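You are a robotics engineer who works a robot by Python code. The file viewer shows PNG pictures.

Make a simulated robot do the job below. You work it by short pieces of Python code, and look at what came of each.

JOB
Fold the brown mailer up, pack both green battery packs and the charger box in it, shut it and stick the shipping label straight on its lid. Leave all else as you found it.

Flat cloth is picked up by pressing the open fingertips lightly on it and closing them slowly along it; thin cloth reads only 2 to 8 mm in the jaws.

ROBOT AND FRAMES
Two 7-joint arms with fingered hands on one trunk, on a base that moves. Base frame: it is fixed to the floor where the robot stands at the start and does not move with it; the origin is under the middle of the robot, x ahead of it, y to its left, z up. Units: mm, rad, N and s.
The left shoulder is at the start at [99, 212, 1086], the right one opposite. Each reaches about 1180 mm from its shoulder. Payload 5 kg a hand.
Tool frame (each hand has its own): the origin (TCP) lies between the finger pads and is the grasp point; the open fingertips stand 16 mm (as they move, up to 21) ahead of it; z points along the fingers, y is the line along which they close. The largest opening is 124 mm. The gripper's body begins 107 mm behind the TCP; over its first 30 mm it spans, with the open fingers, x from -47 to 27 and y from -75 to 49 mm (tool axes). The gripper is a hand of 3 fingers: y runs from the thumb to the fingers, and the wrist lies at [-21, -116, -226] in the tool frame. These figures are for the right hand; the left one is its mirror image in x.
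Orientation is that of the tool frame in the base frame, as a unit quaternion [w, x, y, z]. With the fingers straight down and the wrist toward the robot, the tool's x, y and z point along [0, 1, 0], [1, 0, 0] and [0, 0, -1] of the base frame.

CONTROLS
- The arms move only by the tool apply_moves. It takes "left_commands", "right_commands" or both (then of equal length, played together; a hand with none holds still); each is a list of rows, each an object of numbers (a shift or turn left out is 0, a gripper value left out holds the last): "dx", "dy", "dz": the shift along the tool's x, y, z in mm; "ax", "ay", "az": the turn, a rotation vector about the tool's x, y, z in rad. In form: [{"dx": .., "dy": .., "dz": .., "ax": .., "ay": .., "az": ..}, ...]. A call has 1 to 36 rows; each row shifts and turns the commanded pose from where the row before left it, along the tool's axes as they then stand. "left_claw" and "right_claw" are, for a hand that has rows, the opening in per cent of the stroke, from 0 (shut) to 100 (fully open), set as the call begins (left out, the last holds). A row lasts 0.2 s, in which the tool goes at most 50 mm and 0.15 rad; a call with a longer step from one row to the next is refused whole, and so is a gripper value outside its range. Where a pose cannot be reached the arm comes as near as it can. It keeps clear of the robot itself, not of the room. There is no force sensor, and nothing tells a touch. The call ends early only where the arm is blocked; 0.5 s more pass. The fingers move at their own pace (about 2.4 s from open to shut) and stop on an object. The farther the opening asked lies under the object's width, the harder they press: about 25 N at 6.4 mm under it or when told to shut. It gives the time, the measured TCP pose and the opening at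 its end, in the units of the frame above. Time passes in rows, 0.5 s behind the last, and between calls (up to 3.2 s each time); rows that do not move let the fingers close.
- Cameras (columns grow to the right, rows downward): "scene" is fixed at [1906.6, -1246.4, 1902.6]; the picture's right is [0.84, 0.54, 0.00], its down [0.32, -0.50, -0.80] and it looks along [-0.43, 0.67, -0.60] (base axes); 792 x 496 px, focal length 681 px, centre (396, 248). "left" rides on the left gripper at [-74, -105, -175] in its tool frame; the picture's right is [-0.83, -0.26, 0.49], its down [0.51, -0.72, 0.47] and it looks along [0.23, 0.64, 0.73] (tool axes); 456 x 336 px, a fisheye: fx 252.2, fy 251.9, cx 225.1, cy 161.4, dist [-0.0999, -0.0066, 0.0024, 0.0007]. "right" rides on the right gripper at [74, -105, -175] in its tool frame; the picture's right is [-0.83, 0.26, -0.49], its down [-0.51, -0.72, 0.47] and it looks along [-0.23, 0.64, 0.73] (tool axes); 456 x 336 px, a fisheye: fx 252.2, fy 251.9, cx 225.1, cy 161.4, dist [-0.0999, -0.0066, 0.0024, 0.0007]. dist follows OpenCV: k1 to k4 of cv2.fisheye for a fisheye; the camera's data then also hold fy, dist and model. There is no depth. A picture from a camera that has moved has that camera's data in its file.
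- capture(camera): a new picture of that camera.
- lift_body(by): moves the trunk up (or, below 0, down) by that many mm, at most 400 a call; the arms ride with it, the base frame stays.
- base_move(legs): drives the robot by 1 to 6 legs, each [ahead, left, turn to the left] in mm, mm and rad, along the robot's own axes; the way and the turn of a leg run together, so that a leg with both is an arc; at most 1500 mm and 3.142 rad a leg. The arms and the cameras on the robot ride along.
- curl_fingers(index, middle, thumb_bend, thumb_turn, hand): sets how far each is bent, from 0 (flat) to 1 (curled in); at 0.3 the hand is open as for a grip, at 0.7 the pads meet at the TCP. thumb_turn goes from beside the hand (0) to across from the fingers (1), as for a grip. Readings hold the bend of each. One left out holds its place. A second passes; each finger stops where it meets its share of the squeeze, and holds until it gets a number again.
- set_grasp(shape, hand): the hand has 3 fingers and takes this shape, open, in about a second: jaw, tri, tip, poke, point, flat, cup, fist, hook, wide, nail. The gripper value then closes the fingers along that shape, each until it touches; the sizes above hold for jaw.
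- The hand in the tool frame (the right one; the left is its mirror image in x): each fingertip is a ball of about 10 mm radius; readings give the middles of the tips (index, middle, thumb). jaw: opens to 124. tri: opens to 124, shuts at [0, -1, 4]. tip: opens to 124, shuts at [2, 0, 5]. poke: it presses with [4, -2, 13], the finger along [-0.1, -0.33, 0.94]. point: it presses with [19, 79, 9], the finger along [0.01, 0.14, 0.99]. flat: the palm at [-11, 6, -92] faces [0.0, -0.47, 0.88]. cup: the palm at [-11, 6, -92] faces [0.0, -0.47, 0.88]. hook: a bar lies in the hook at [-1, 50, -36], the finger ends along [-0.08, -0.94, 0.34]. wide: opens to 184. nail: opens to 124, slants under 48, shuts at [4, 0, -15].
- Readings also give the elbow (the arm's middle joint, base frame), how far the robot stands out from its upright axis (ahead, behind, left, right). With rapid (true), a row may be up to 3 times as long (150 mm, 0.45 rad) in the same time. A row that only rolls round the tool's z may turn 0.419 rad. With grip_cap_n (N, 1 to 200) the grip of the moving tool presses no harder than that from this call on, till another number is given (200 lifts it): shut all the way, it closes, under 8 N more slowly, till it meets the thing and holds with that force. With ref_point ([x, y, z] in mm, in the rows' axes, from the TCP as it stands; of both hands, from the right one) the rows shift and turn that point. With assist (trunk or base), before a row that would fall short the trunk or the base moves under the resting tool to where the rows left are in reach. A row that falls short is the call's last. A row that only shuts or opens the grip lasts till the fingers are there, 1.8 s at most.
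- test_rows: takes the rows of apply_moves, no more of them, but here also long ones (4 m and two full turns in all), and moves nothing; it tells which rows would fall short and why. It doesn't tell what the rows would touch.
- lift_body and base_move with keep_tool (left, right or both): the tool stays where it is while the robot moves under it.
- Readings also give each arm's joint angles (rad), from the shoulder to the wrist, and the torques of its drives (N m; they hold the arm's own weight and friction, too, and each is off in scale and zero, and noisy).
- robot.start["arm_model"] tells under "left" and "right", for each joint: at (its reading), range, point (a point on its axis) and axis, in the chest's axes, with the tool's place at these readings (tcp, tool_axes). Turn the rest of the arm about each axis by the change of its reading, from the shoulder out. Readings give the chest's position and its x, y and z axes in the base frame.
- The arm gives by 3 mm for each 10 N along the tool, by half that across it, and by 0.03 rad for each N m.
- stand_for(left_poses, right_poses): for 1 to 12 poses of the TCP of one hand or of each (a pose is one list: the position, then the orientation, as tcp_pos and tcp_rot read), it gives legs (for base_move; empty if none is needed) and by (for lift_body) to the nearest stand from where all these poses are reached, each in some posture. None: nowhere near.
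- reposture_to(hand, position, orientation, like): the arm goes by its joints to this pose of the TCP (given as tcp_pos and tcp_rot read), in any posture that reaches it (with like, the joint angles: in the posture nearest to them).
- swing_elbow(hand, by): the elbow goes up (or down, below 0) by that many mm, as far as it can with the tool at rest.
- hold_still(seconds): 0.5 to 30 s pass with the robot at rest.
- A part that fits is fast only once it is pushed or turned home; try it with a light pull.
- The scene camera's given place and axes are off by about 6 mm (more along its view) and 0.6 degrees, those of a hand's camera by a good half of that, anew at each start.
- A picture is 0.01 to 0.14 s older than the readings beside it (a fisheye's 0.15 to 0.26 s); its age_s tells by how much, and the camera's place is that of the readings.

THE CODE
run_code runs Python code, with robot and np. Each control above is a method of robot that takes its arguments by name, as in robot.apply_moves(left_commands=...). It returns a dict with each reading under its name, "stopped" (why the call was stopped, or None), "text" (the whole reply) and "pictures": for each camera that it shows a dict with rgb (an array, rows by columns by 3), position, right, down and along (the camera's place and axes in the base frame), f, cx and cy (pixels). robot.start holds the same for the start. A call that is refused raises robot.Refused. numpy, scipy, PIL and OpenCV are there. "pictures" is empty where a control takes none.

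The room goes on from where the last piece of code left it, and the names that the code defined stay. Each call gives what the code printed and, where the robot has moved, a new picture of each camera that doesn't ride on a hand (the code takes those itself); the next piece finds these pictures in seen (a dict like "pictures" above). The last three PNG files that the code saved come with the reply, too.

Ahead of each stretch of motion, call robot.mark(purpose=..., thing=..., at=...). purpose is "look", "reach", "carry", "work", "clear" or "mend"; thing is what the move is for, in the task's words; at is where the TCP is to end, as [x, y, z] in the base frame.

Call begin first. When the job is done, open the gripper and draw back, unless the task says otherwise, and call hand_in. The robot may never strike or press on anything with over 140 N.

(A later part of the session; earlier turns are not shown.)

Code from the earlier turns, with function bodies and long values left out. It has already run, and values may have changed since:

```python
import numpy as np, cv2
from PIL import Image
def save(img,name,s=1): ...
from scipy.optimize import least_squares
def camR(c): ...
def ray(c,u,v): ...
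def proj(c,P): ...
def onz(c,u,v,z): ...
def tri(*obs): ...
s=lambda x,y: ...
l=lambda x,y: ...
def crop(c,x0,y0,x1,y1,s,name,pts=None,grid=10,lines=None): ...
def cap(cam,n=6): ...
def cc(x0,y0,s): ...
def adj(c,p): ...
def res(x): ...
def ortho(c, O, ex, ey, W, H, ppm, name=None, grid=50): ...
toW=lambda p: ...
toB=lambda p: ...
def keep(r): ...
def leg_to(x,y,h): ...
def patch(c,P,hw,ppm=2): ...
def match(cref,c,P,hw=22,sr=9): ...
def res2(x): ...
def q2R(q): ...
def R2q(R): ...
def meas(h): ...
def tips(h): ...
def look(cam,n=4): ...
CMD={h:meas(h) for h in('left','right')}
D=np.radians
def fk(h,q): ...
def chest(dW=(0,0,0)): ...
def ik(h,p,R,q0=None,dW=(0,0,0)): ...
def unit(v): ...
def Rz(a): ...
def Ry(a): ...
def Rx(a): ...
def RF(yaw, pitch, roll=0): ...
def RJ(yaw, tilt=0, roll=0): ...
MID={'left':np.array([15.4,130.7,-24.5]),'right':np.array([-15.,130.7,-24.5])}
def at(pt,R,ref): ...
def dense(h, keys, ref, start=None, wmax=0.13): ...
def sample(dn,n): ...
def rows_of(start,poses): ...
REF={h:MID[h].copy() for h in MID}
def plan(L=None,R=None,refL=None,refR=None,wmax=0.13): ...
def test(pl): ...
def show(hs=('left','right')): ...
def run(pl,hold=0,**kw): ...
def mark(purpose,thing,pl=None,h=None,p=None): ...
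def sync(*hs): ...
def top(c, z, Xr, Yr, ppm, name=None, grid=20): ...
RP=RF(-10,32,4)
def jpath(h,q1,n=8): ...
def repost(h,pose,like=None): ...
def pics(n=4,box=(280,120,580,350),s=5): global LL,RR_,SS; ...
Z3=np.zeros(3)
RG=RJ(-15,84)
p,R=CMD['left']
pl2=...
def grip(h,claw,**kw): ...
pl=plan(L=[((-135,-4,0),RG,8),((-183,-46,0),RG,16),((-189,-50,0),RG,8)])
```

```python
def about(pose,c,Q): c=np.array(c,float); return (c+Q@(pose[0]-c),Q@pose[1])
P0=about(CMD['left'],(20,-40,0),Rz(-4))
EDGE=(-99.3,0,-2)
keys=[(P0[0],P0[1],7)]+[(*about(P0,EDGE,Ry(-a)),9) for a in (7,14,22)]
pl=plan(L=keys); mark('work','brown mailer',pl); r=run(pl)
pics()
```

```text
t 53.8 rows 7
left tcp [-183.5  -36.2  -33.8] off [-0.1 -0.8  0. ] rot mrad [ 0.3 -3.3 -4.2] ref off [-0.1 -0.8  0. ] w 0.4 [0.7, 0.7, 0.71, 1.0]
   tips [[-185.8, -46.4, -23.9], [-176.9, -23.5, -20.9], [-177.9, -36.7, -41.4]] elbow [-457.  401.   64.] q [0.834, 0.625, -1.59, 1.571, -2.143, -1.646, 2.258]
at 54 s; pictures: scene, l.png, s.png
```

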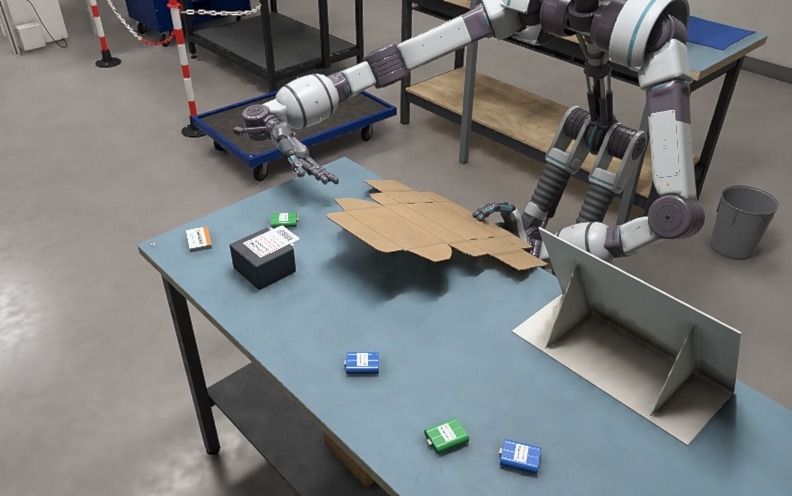

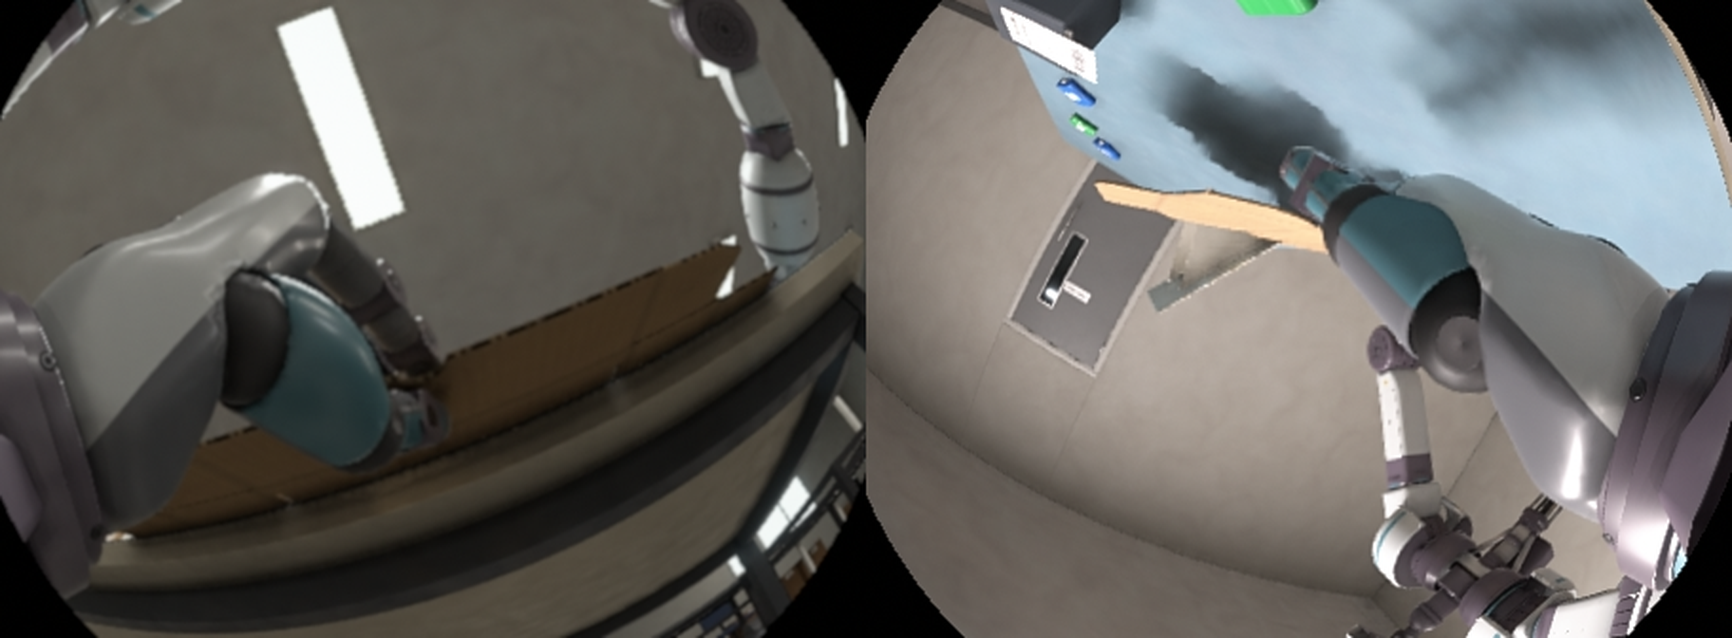

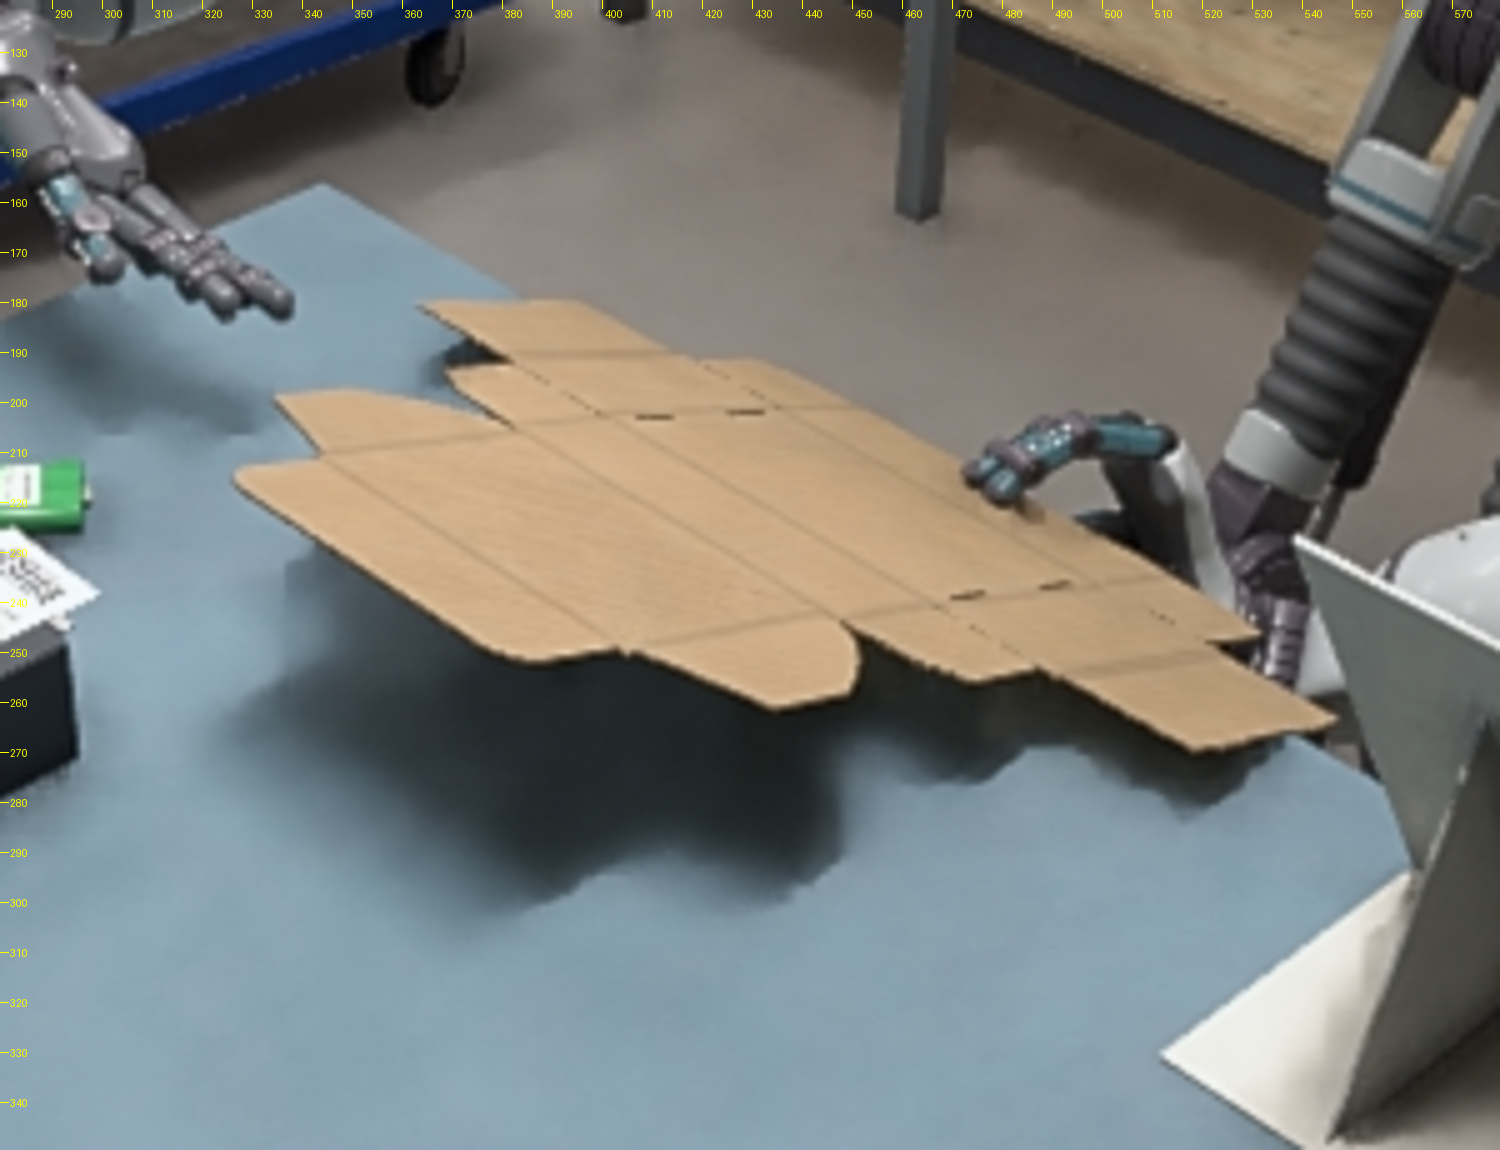

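```python
# wire model of the mailer, for measuring fold angles in the pictures
def panels(a):
    g=lambda k:a.get(k,0.)
    T=np.eye(4); T[:3,:3]=Rz(g('yaw'))@Ry(-g('tilt')); T[:3,3]=[g('x'),g('y'),a.get('z',-0.5)]
    def H(T,o,yaw,ang):
        M=np.eye(4); M[:3,:3]=Rz(yaw)@Ry(-ang); M[:3,3]=[*o,0]; return T@M
    rect=lambda l,w,w2=None:[(0,-w),(l,-(w2 or w)),(l,w2 or w),(0,w)]
    out={'base':(T,[(-76.5,-120),(76.5,-120),(76.5,120),(-76.5,120)])}
    ear=[(0,3),(72,3),(72,59),(48,71),(0,74)]
    F=H(T,(-76.5,0),180,g('F')); B=H(T,(76.5,0),0,g('B')); out['F']=(F,rect(77,117)); out['B']=(B,rect(76.5,117))
    for nm,W,sg in(('FR',F,1),('FL',F,-1),('BL',B,1),('BR',B,-1)): out[nm]=(H(W,(0,117*sg),90*sg,g(nm)),[(l,-sg*r) for l,r in ear])
    Ld=H(B,(76.5,0),0,g('lid')); out['lid']=(Ld,rect(149,108.5))
    dust=[(0,2),(22,13),(45,33),(61,53),(69,70),(69,119),(0,143)]
    for nm,sg in(('DL',1),('DR',-1)): out[nm]=(H(Ld,(0,108.5*sg),90*sg,g(nm)),[(l,-sg*r) for l,r in dust])
    out['tuck']=(H(Ld,(149,0),0,g('tuck')),[(0,-106),(52,-105),(66,-99),(71,-86),(71,86),(66,99),(52,105),(0,106)])
    for nm,sg in(('L',1),('R',-1)):
        Ow=H(T,(0,120*sg),90*sg,g('O'+nm)); S=H(Ow,(77,0),0,g('I'+nm)/2); I=H(S,(7,0),0,g('I'+nm)/2)
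        out['O'+nm]=(Ow,rect(77,77)); out['I'+nm]=(I,rect(74,73.5,70.5))
    return out
def ppt(a,nm,pt,n=0): T=panels(a)[nm][0]; return (T@np.array([pt[0],pt[1],n,1]))[:3]
def wire(c,a):
    ls=[]
    for nm,(T,poly) in panels(a).items():
        P=np.array([(T@np.array([x,y,0,1]))[:3] for x,y in poly+poly[:1]]); P=np.vstack([np.linspace(P[i],P[i+1],6) for i in range(len(P)-1)])
        ls.append(proj(c,toB(P)))
    return ls
def fit(a,free,pts):
    # pts: (camera,(u,v),panel,(x,y))
    def f(x):
        b=dict(a,**dict(zip(free,x))); return np.concatenate([proj(c,toB(ppt(b,nm,pt)))[0]-uv for c,uv,nm,pt in pts]+[0.01*(x-x0)])
    x0=np.array([a.get(k,0.) for k in free],float); s=least_squares(f,x0); b=dict(a,**dict(zip(free,map(float,s.x))))
    print({k:round(b[k],1) for k in free},'px',np.abs(s.fun).max().round(1)); return b
cS=cc(280,120,5)
A=fit(dict(x=-70,y=-40,z=12,tilt=22),['x','y','z','yaw','tilt','B','lid'],[(SS,cS(653,417),'base',(40,-114)),(SS,cS(747,412),'base',(-40,-114)),(SS,cS(968,595),'base',(40,114)),(SS,cS(1055,585),'base',(-40,114)),(SS,cS(417,305),'IR',(74,70.5)),(SS,cS(1338,718),'IL',(74,70.5)),(SS,cS(1198,752),'IL',(74,-70.5)),(SS,cS(275,398),'DR',(69,119)),(SS,cS(778,711),'DL',(69,-119)),(SS,cS(840,621),'B',(76.5,112)),(SS,cS(515,428),'B',(76.5,-112))])
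crop(SS,280,120,580,350,5,'r.png',lines=wire(SS,A))
RU2=RF(100,23,192)
plR=plan(R=[((92,-270,32),RU2,30),((86,-215,18),RU2,25),((82,-138,17),RU2,22)]); test(plR)
```

```text
{'x': -66.9, 'y': -38.0, 'z': 16.7, 'yaw': 0.5, 'tilt': 22.0, 'B': -1.7, 'lid': -0.9} px 1.4
9 rows: every row is in reach
right fingertips at the last pose, as now bent (base frame): [[1083.0, -31.0, 873.0], [1099.0, -1.0, 868.0], [1023.0, -60.0, 882.0]]
at 54 s; pictures: scene, r.png
```

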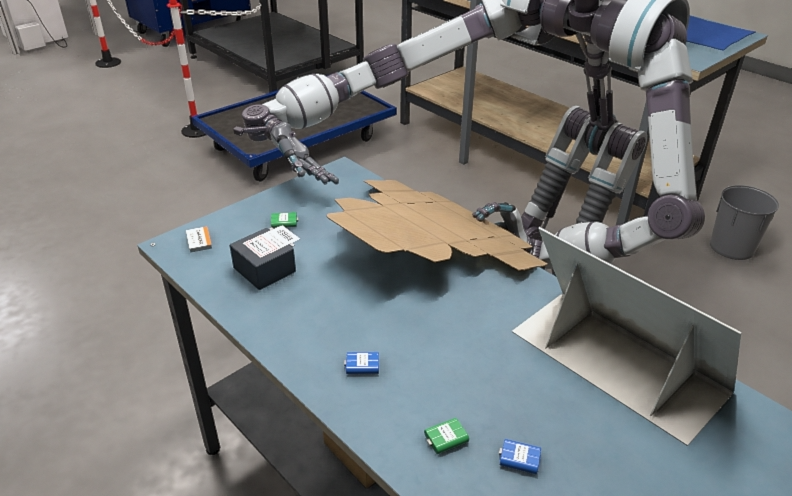

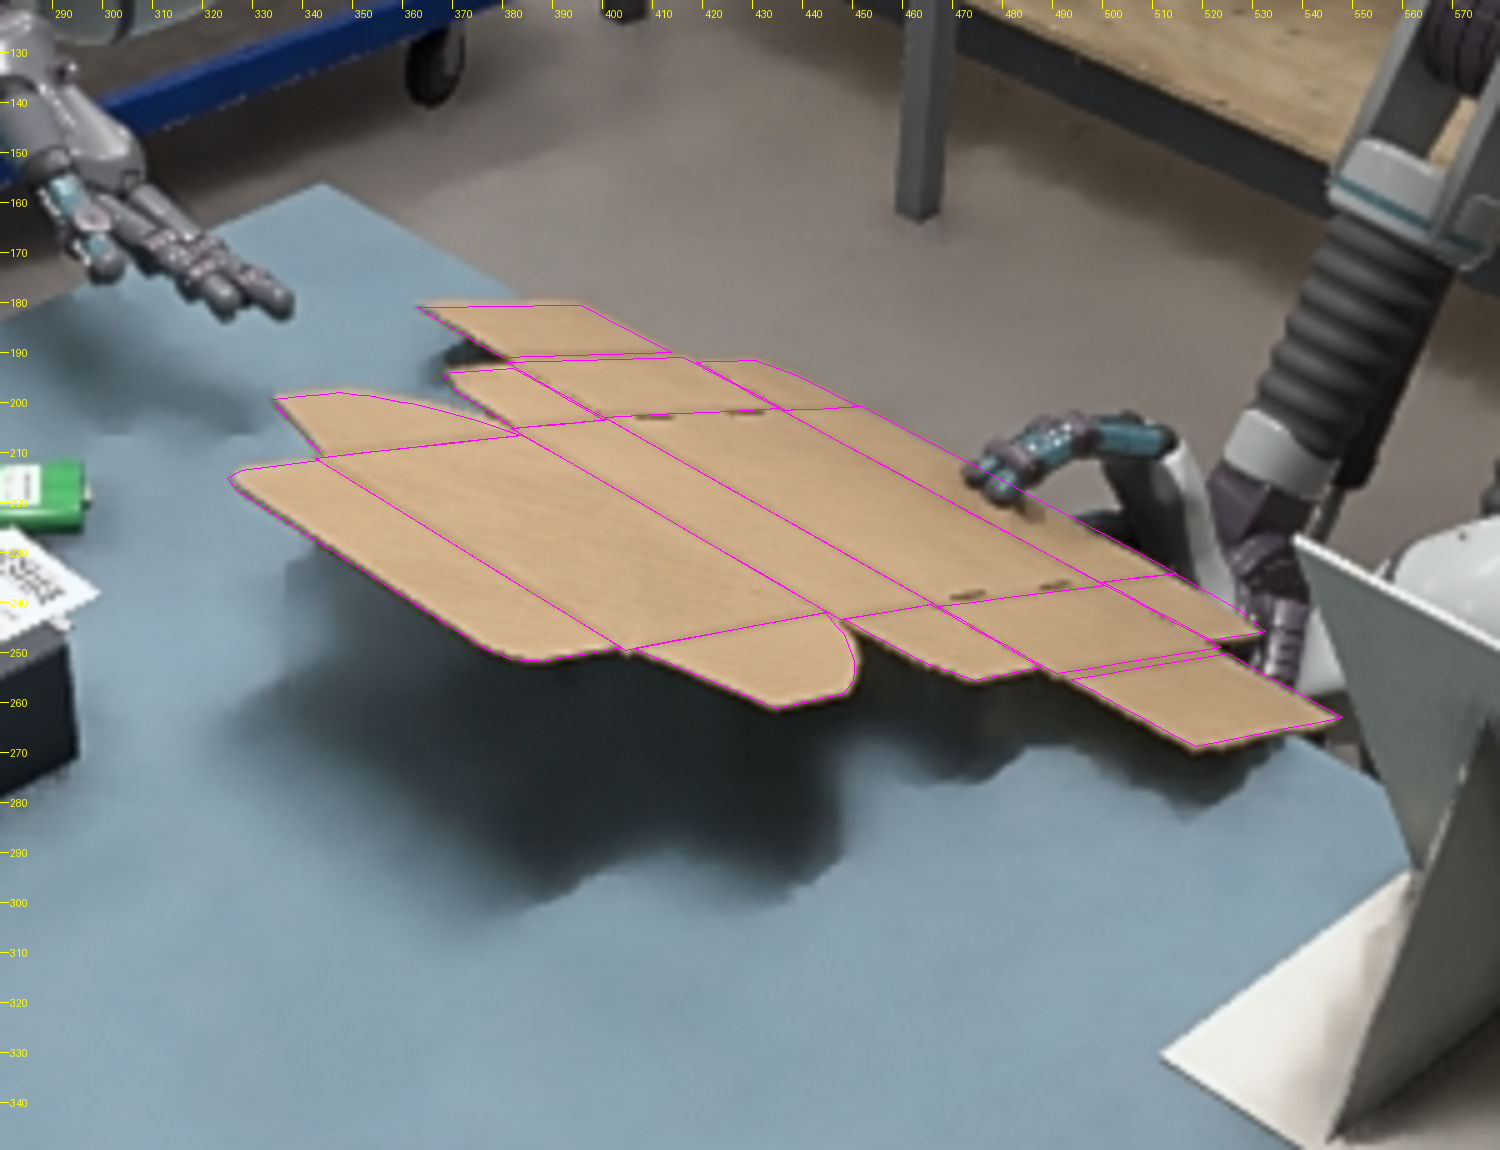

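```python
mark('reach','brown mailer',plR); r=run(plR)
pl=plan(L=[(*about(P0,EDGE,Ry(-13)),6)]); mark('work','brown mailer',pl); r=run(pl)
pics(box=(220,90,580,330),s=4)
```

```text
t 56.1 rows 9
right tcp [ 127.7 -195.3  131.1] off [3.  1.1 1.5] rot mrad [ 3.   0.6 -4.1] ref off [3.1 1.6 1.7] w 0.0 [0.01, 0.0, 0.32, 0.0]
   tips [[118.2, -143.1, 22.9], [84.2, -135.2, 18.5], [161.6, -194.2, 32.3]] elbow [-313. -489.  162.] q [1.218, 0.51, -0.75, 0.923, 2.452, -1.497, 1.644]
t 57.1 rows 3
left tcp [-186.   -35.   -20.6] off [ 1.4  0.4 -0.3] rot mrad [6.  0.1 0.6] ref off [ 1.4  0.4 -0.3] w 1.5 [0.7, 0.7, 0.69, 1.0]
   tips [[-185.4, -44.3, -11.2], [-178.4, -21.6, -10.1], [-181.5, -34.9, -29.7]] elbow [-470.  425.   79.] q [0.82, 0.689, -1.583, 1.73, -2.023, -1.524, 2.217]
at 57 s; pictures: scene, l.png, s.png
```

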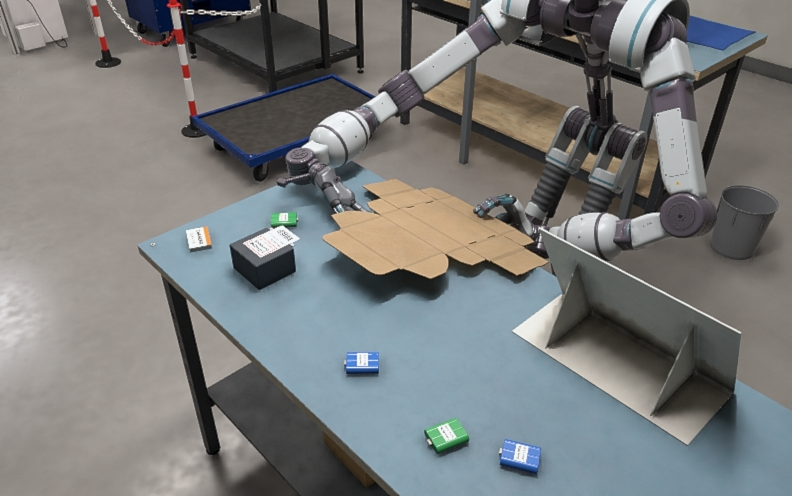

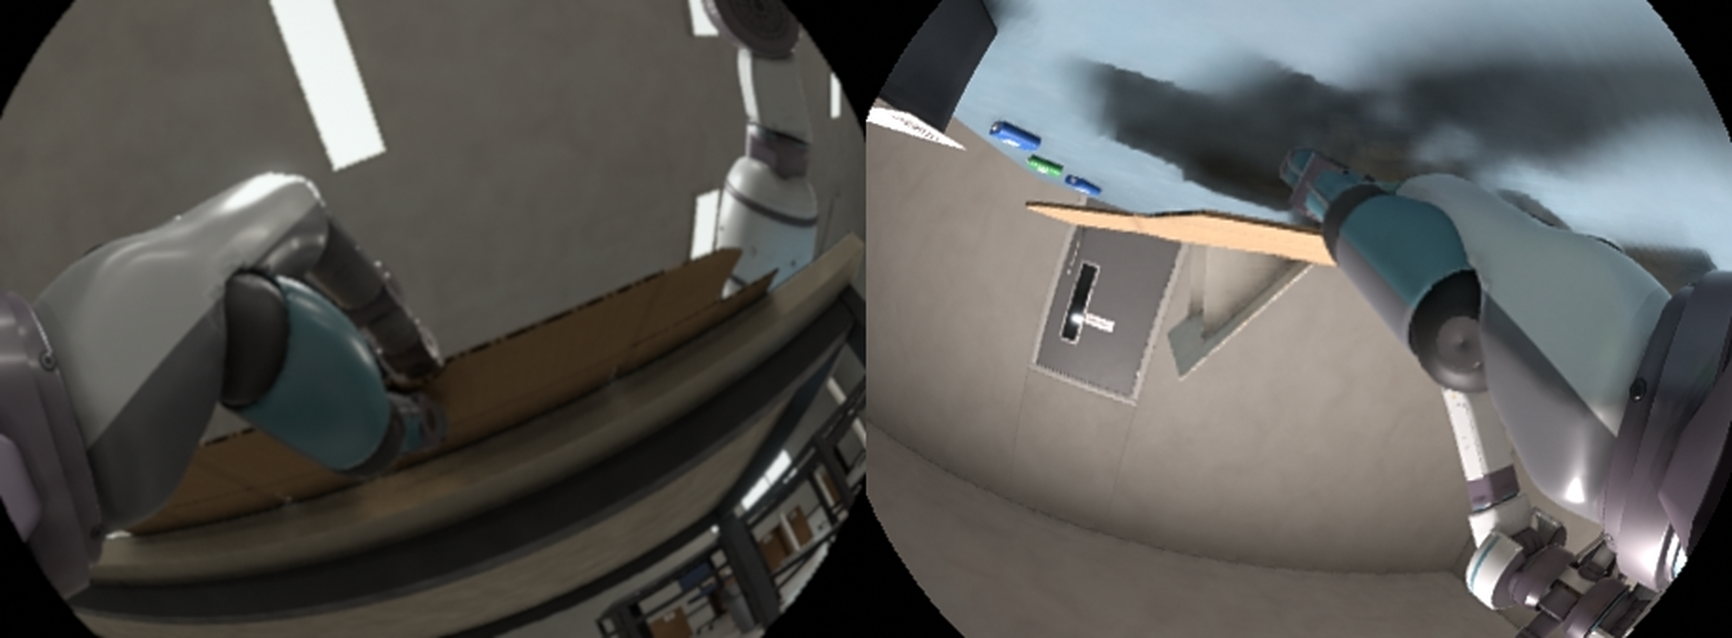

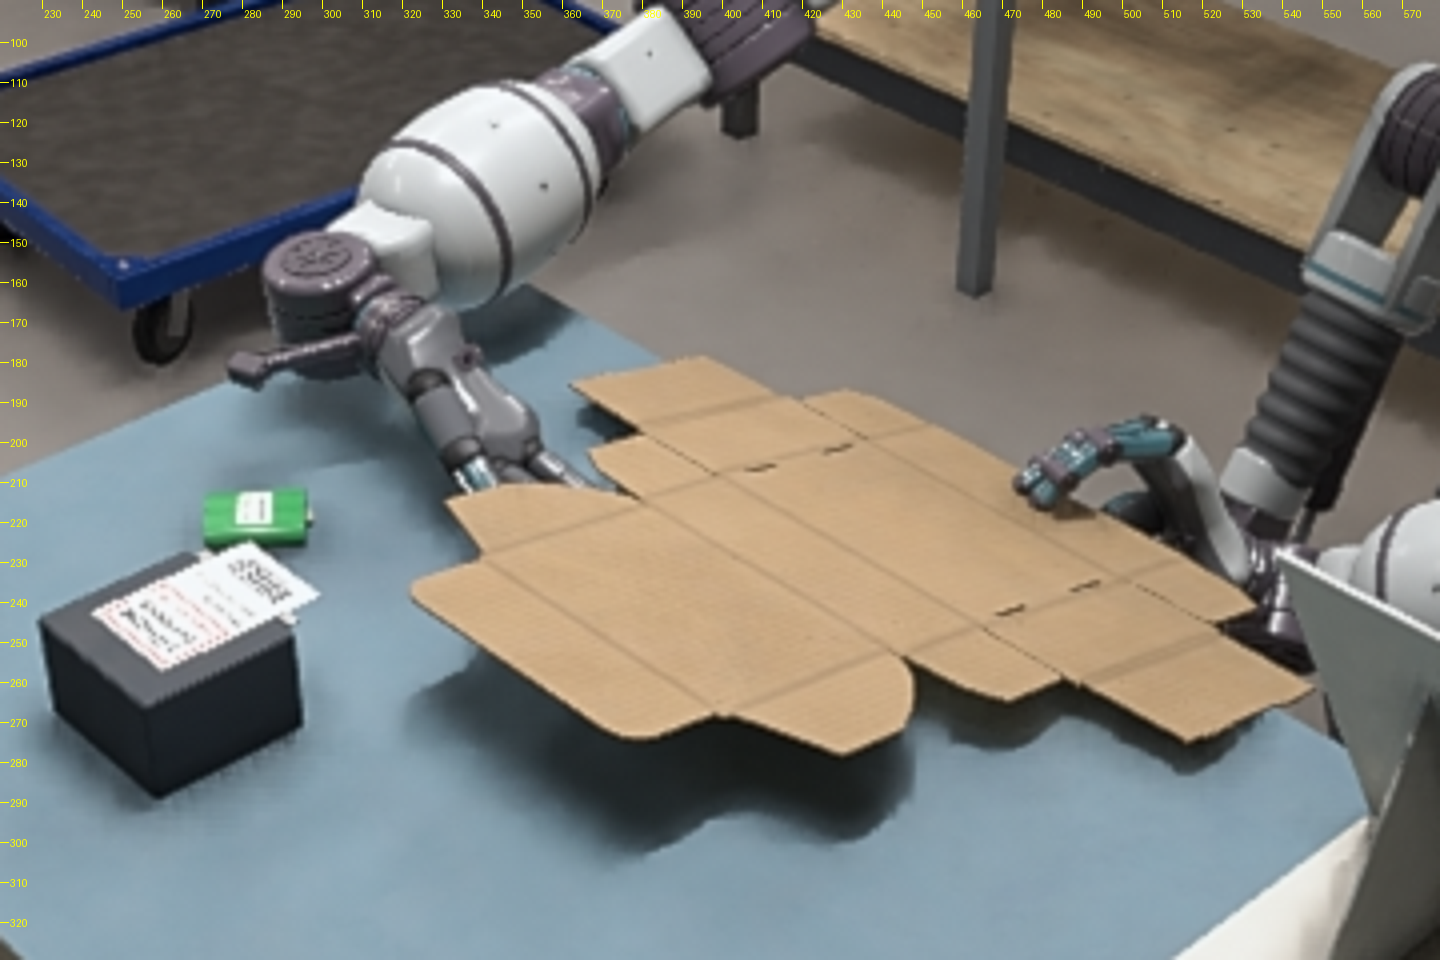

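```python
p,R=CMD['left']
mark('reach','brown mailer',p=at((-32,-58,0),RP,MID['left'])[0])
r=grip('left',35)
pl=plan(L=[(p+np.array([-58,8,-8]),None,22)]); r=run(pl)
r=keep(robot.set_grasp(shape='flat',hand='left')); sync('left'); REF['left']=MID['left'].copy()
RP=RF(-10,32,3)
pl=plan(L=[((-110,-45,115),RF(-12,-10,2),45),((-38,-57,42),RP,35),((-33,-58,24),RP,12)]); test(pl); r=run(pl)
pics(box=(220,90,580,330),s=4)
```

```text
left tcp [-186.1  -35.   -20.8] off [ 1.3  0.4 -0.5] rot mrad [ 6.3  1.5 -2.5] ref off [ 1.3  0.4 -0.5] w 43.8 [0.57, 0.56, 0.56, 1.0]
   tips [[-188.0, -45.3, 9.7], [-180.6, -23.7, 11.3], [-179.8, -34.6, -52.7]] elbow [-470.  425.   79.] q [0.82, 0.689, -1.583, 1.731, -2.023, -1.524, 2.217]
t 59.9 rows 3
left tcp [-243.5  -28.3  -28.9] off [ 1.9 -0.9 -0.6] rot mrad [ 6.3  1.5 -2.5] ref off [ 1.9 -0.9 -0.6] w 44.0 [0.57, 0.56, 0.56, 1.0]
   tips [[-245.4, -38.5, 1.6], [-238.0, -16.9, 3.2], [-237.2, -27.8, -60.8]] elbow [-498.  438.   74.] q [0.75, 0.719, -1.607, 1.775, -2.086, -1.567, 2.173]
16 rows: every row is in reach
left fingertips at the last pose, as now bent (base frame): [[1183.0, 121.0, 876.0], [1206.0, 97.0, 870.0], [1166.0, 181.0, 908.0]]
t 64.5 rows 16
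left tcp [-166.2  -44.3    7.6] off [-0.8  1.5 -0.2] rot mrad [-2.5 -4.9 -2.1] ref off [-0.9  1.3  0.4] w 118.9 [0.0, 0.0, 0.32, 0.0]
   tips [[-52.4, -85.3, 29.5], [-34.3, -56.9, 24.4], [-106.1, -111.2, 58.7]] elbow [-357.  408.  137.] q [1.098, 0.641, -1.15, 2.281, 0.38, -1.653, 1.093]
at 64 s; pictures: scene, l.png, s.png
```

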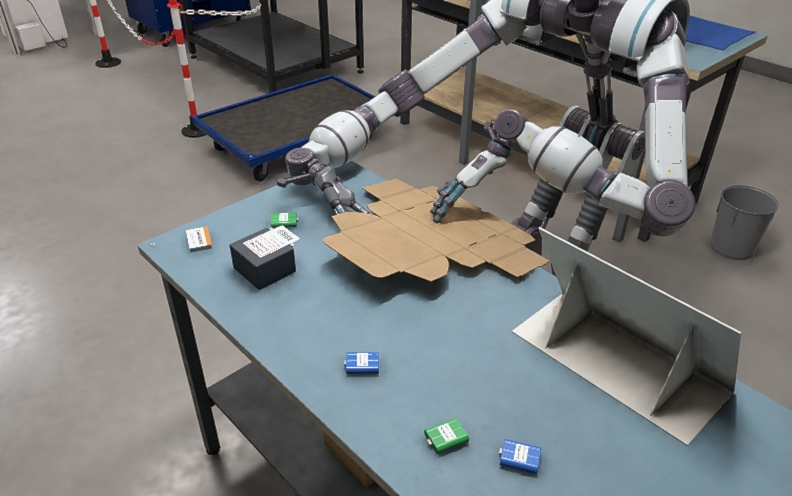

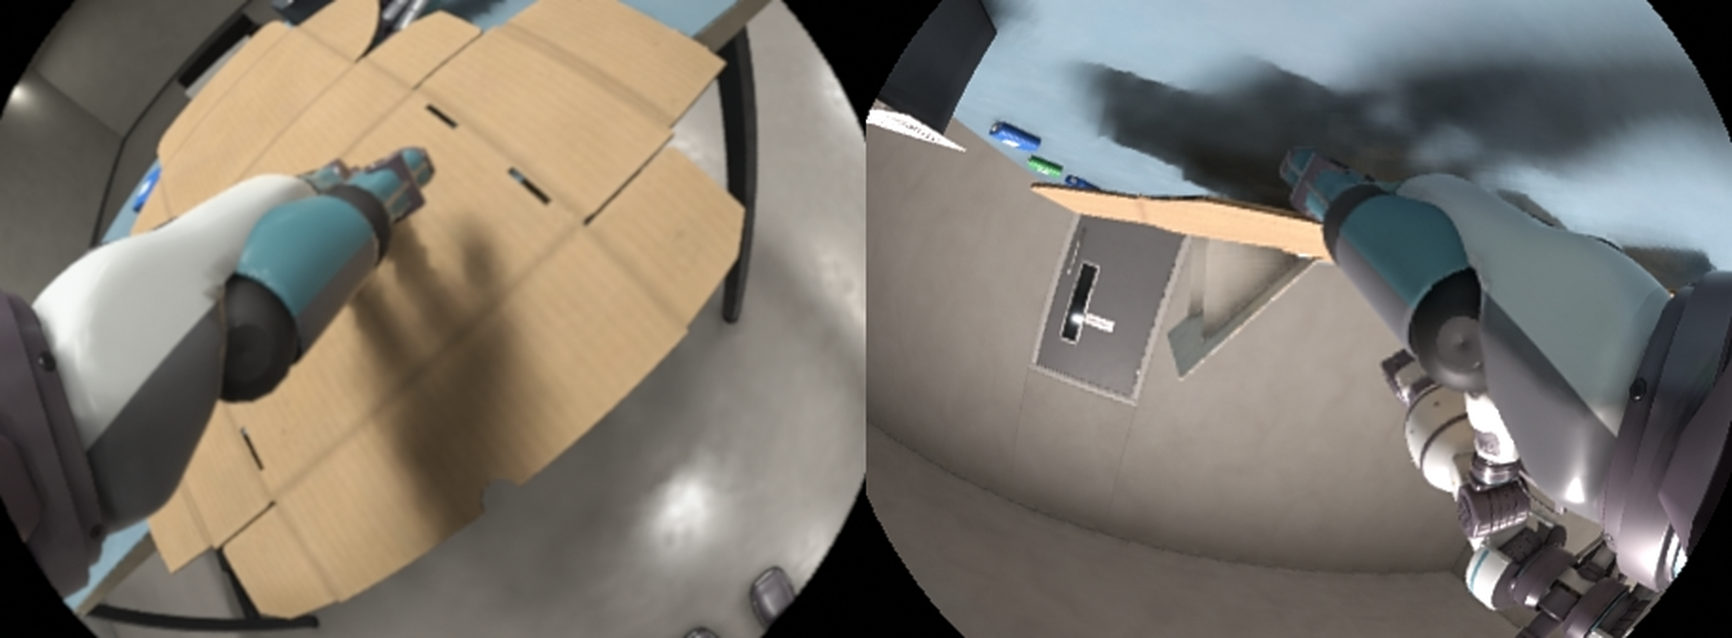

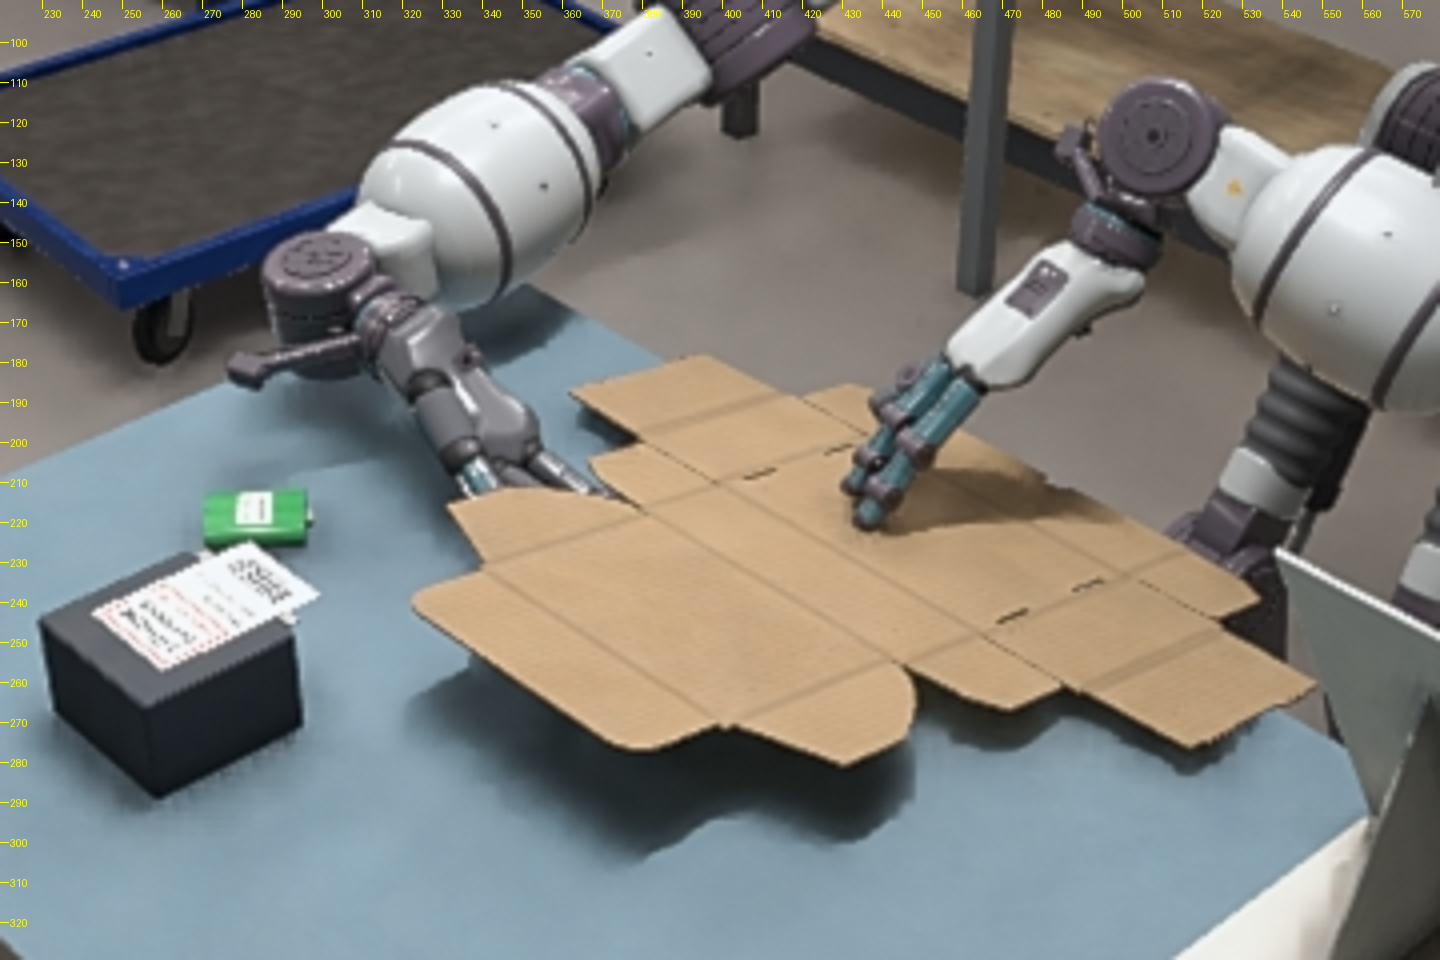

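```python
HB=np.array([9.5,0,-0.5])
def backpt(th,r=69,y=-135): t=D(th); return (HB[0]+r*np.cos(t)+11.5*np.sin(t),y,HB[2]+r*np.sin(t)-11.5*np.cos(t))
pl=plan(L=[((-33,-58,0),RP,8)]); mark('work','brown mailer',pl); r=run(pl)
keys=[(backpt(th),RF(101,p,190),12) for th,p in[(35,21),(52,18),(70,16)]]
pl=plan(R=keys); test(plan(R=keys+[(backpt(th),RF(100,16,185),12) for th in (90,110,130)]))
mark('work','brown mailer',pl); r=run(pl); show(['left'])
pics(box=(240,70,600,310),s=4)
```

```text
t 65.6 rows 3
left tcp [-166.4  -44.8  -12.9] off [-1.   1.1  3.3] rot mrad [ -9.4 -39.3   5.4] ref off [-1.7  1.9  8.6] w 118.9 [0.0, 0.0, 0.32, 0.0]
   tips [[-52.3, -85.0, 14.1], [-28.4, -57.4, 13.9], [-107.6, -110.8, 40.7]] elbow [-371.  409.  126.] q [1.059, 0.648, -1.175, 2.269, 0.298, -1.609, 1.107]
12 rows: every row is in reach
right fingertips at the last pose, as now bent (base frame): [[1113.0, 73.0, 917.0], [1129.0, 102.0, 909.0], [1054.0, 43.0, 924.0]]
t 67.1 rows 5
right tcp [  89.4 -206.   165.7] off [ 1.9 -0.1  0.5] rot mrad [ -7.8 -14.4 -10.6] ref off [ 4.2 -0.5 -0.7] w 0.0 [0.0, 0.0, 0.7, 0.0]
   tips [[80.4, -143.9, 59.3], [46.8, -134.9, 59.8], [124.1, -193.8, 69.2]] elbow [-348. -508.  138.] q [1.121, 0.548, -0.648, 1.08, 2.503, -1.497, 1.669]
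left tcp [-164.6  -46.7  -11.9] off [ 0.7 -0.9  4.3] rot mrad [ -9.3 -51.2   1.1] ref off [-0.3 -0.5 11.1] w 0.0 [0.0, 0.0, 0.32, 0.0]
   tips [[-50.8, -87.0, 14.4], [-34.8, -59.7, 9.6], [-106.7, -113.0, 42.4]] elbow [-368.  412.  126.] q [1.063, 0.648, -1.175, 2.274, 0.291, -1.607, 1.105]
at 67 s; pictures: scene, l.png, s.png
```

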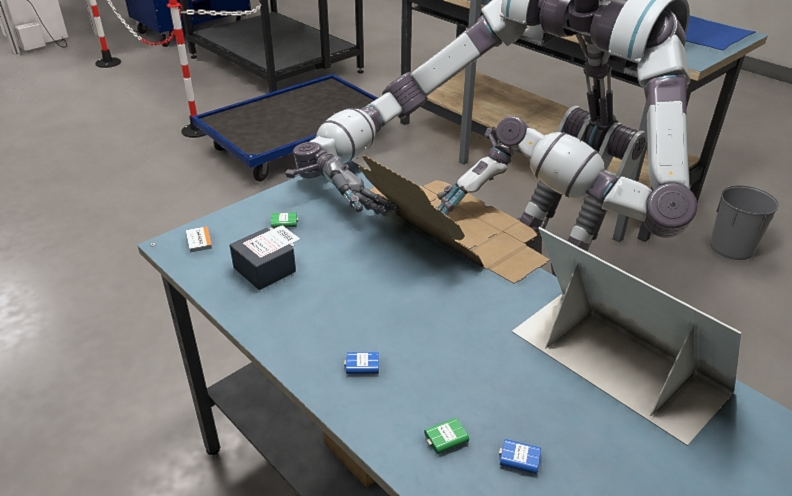

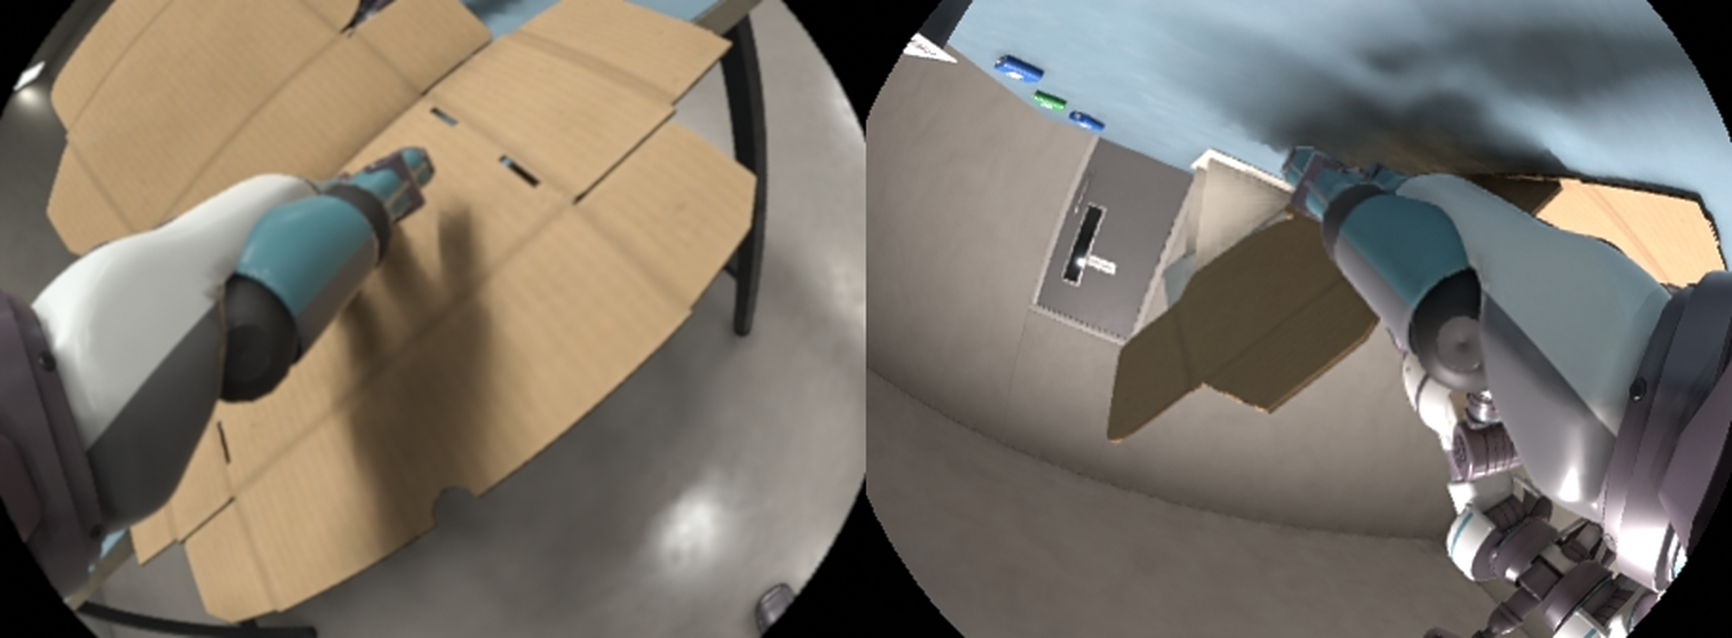

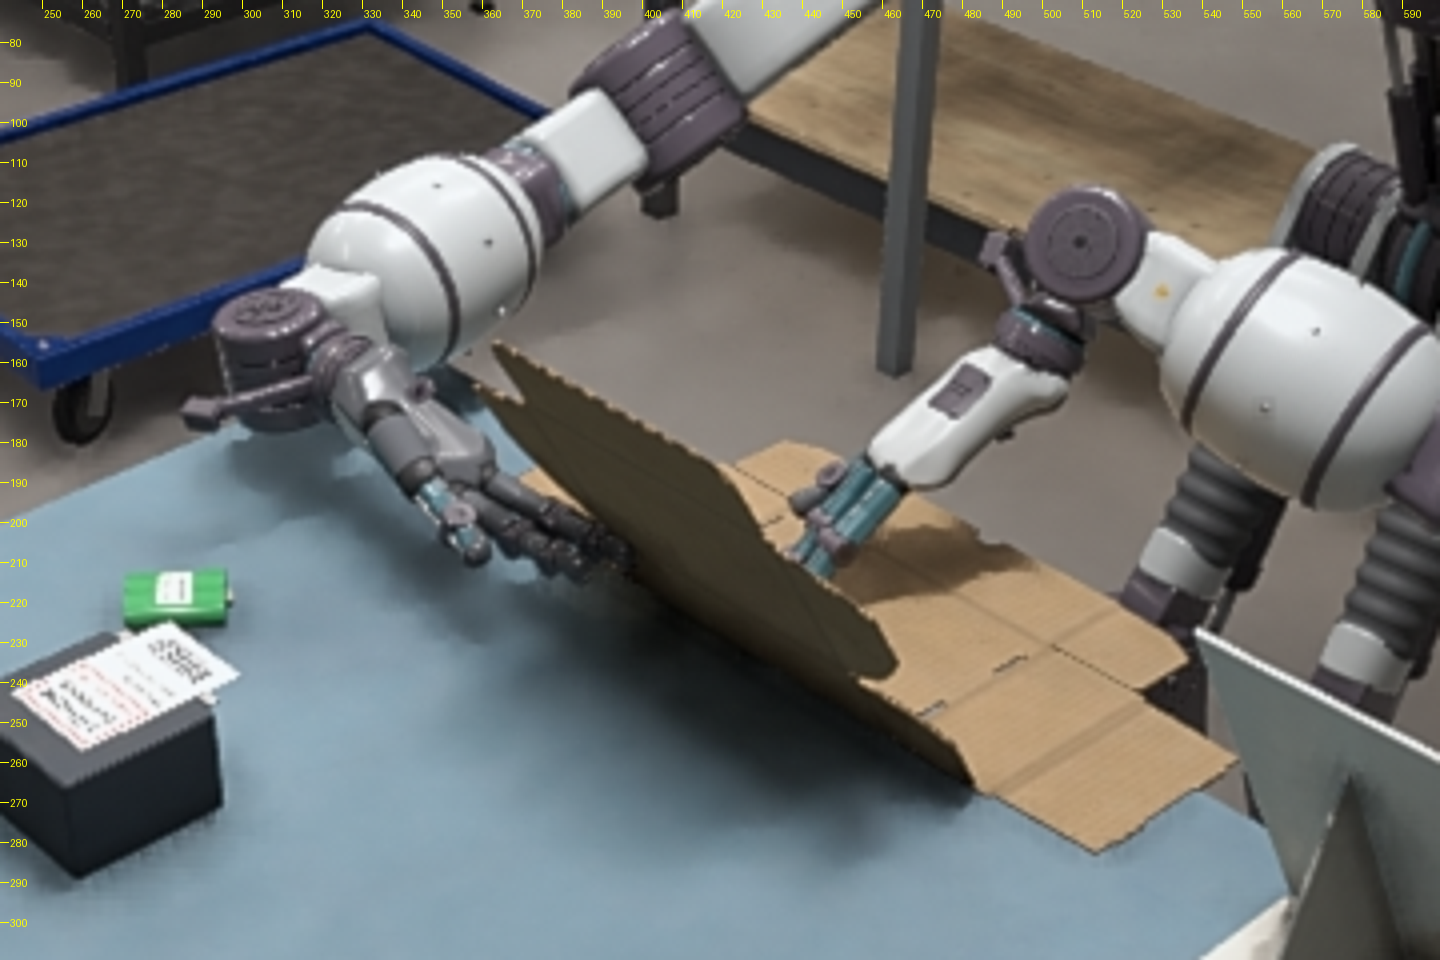

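```python
cS=cc(240,70,4); cL=cc(0,0,1.9); cR=lambda x,y:cL(x-456*1.9,y)
A=fit(dict(x=-67,y=-38,B=65),['x','y','yaw','B','lid'],[(SS,cS(1011,664),'base',(-40,114)),(SS,cS(930,709),'base',(40,114)),(SS,cS(1240,760),'IL',(74,70.5)),(SS,cS(1096,853),'IL',(74,-70.5)),
 (LL,cL(444,117),'base',(40,-114)),(LL,cL(519,170),'base',(-40,-114)),(LL,cL(225,443),'base',(-40,114)),(LL,cL(732,41),'IR',(74,-70.5)),(LL,cL(347,33),'B',(76.5,-112)),
 (RR_,cR(1270,412),'DR',(69,119)),(RR_,cR(1202,384),'lid',(147,-108)),(SS,cS(476,382),'DR',(69,119))])
def over(A,box=(240,70,600,310),s=4):
    crop(SS,*box,s,'s.png',lines=wire(SS,A))
    crop(LL,0,0,456,336,2,'a.png',lines=wire(LL,A),grid=0); crop(RR_,0,0,456,336,2,'b.png',lines=wire(RR_,A),grid=0)
    Image.fromarray(np.hstack([np.array(Image.open('a.png')),np.array(Image.open('b.png'))])).save('l.png')
    import os; os.remove('a.png'); os.remove('b.png')
over(A)
```

```text
{'x': -70.9, 'y': -41.7, 'yaw': -0.2, 'B': 62.6, 'lid': -5.4} px 3.0
at 67 s; pictures: s.png, l.png
```

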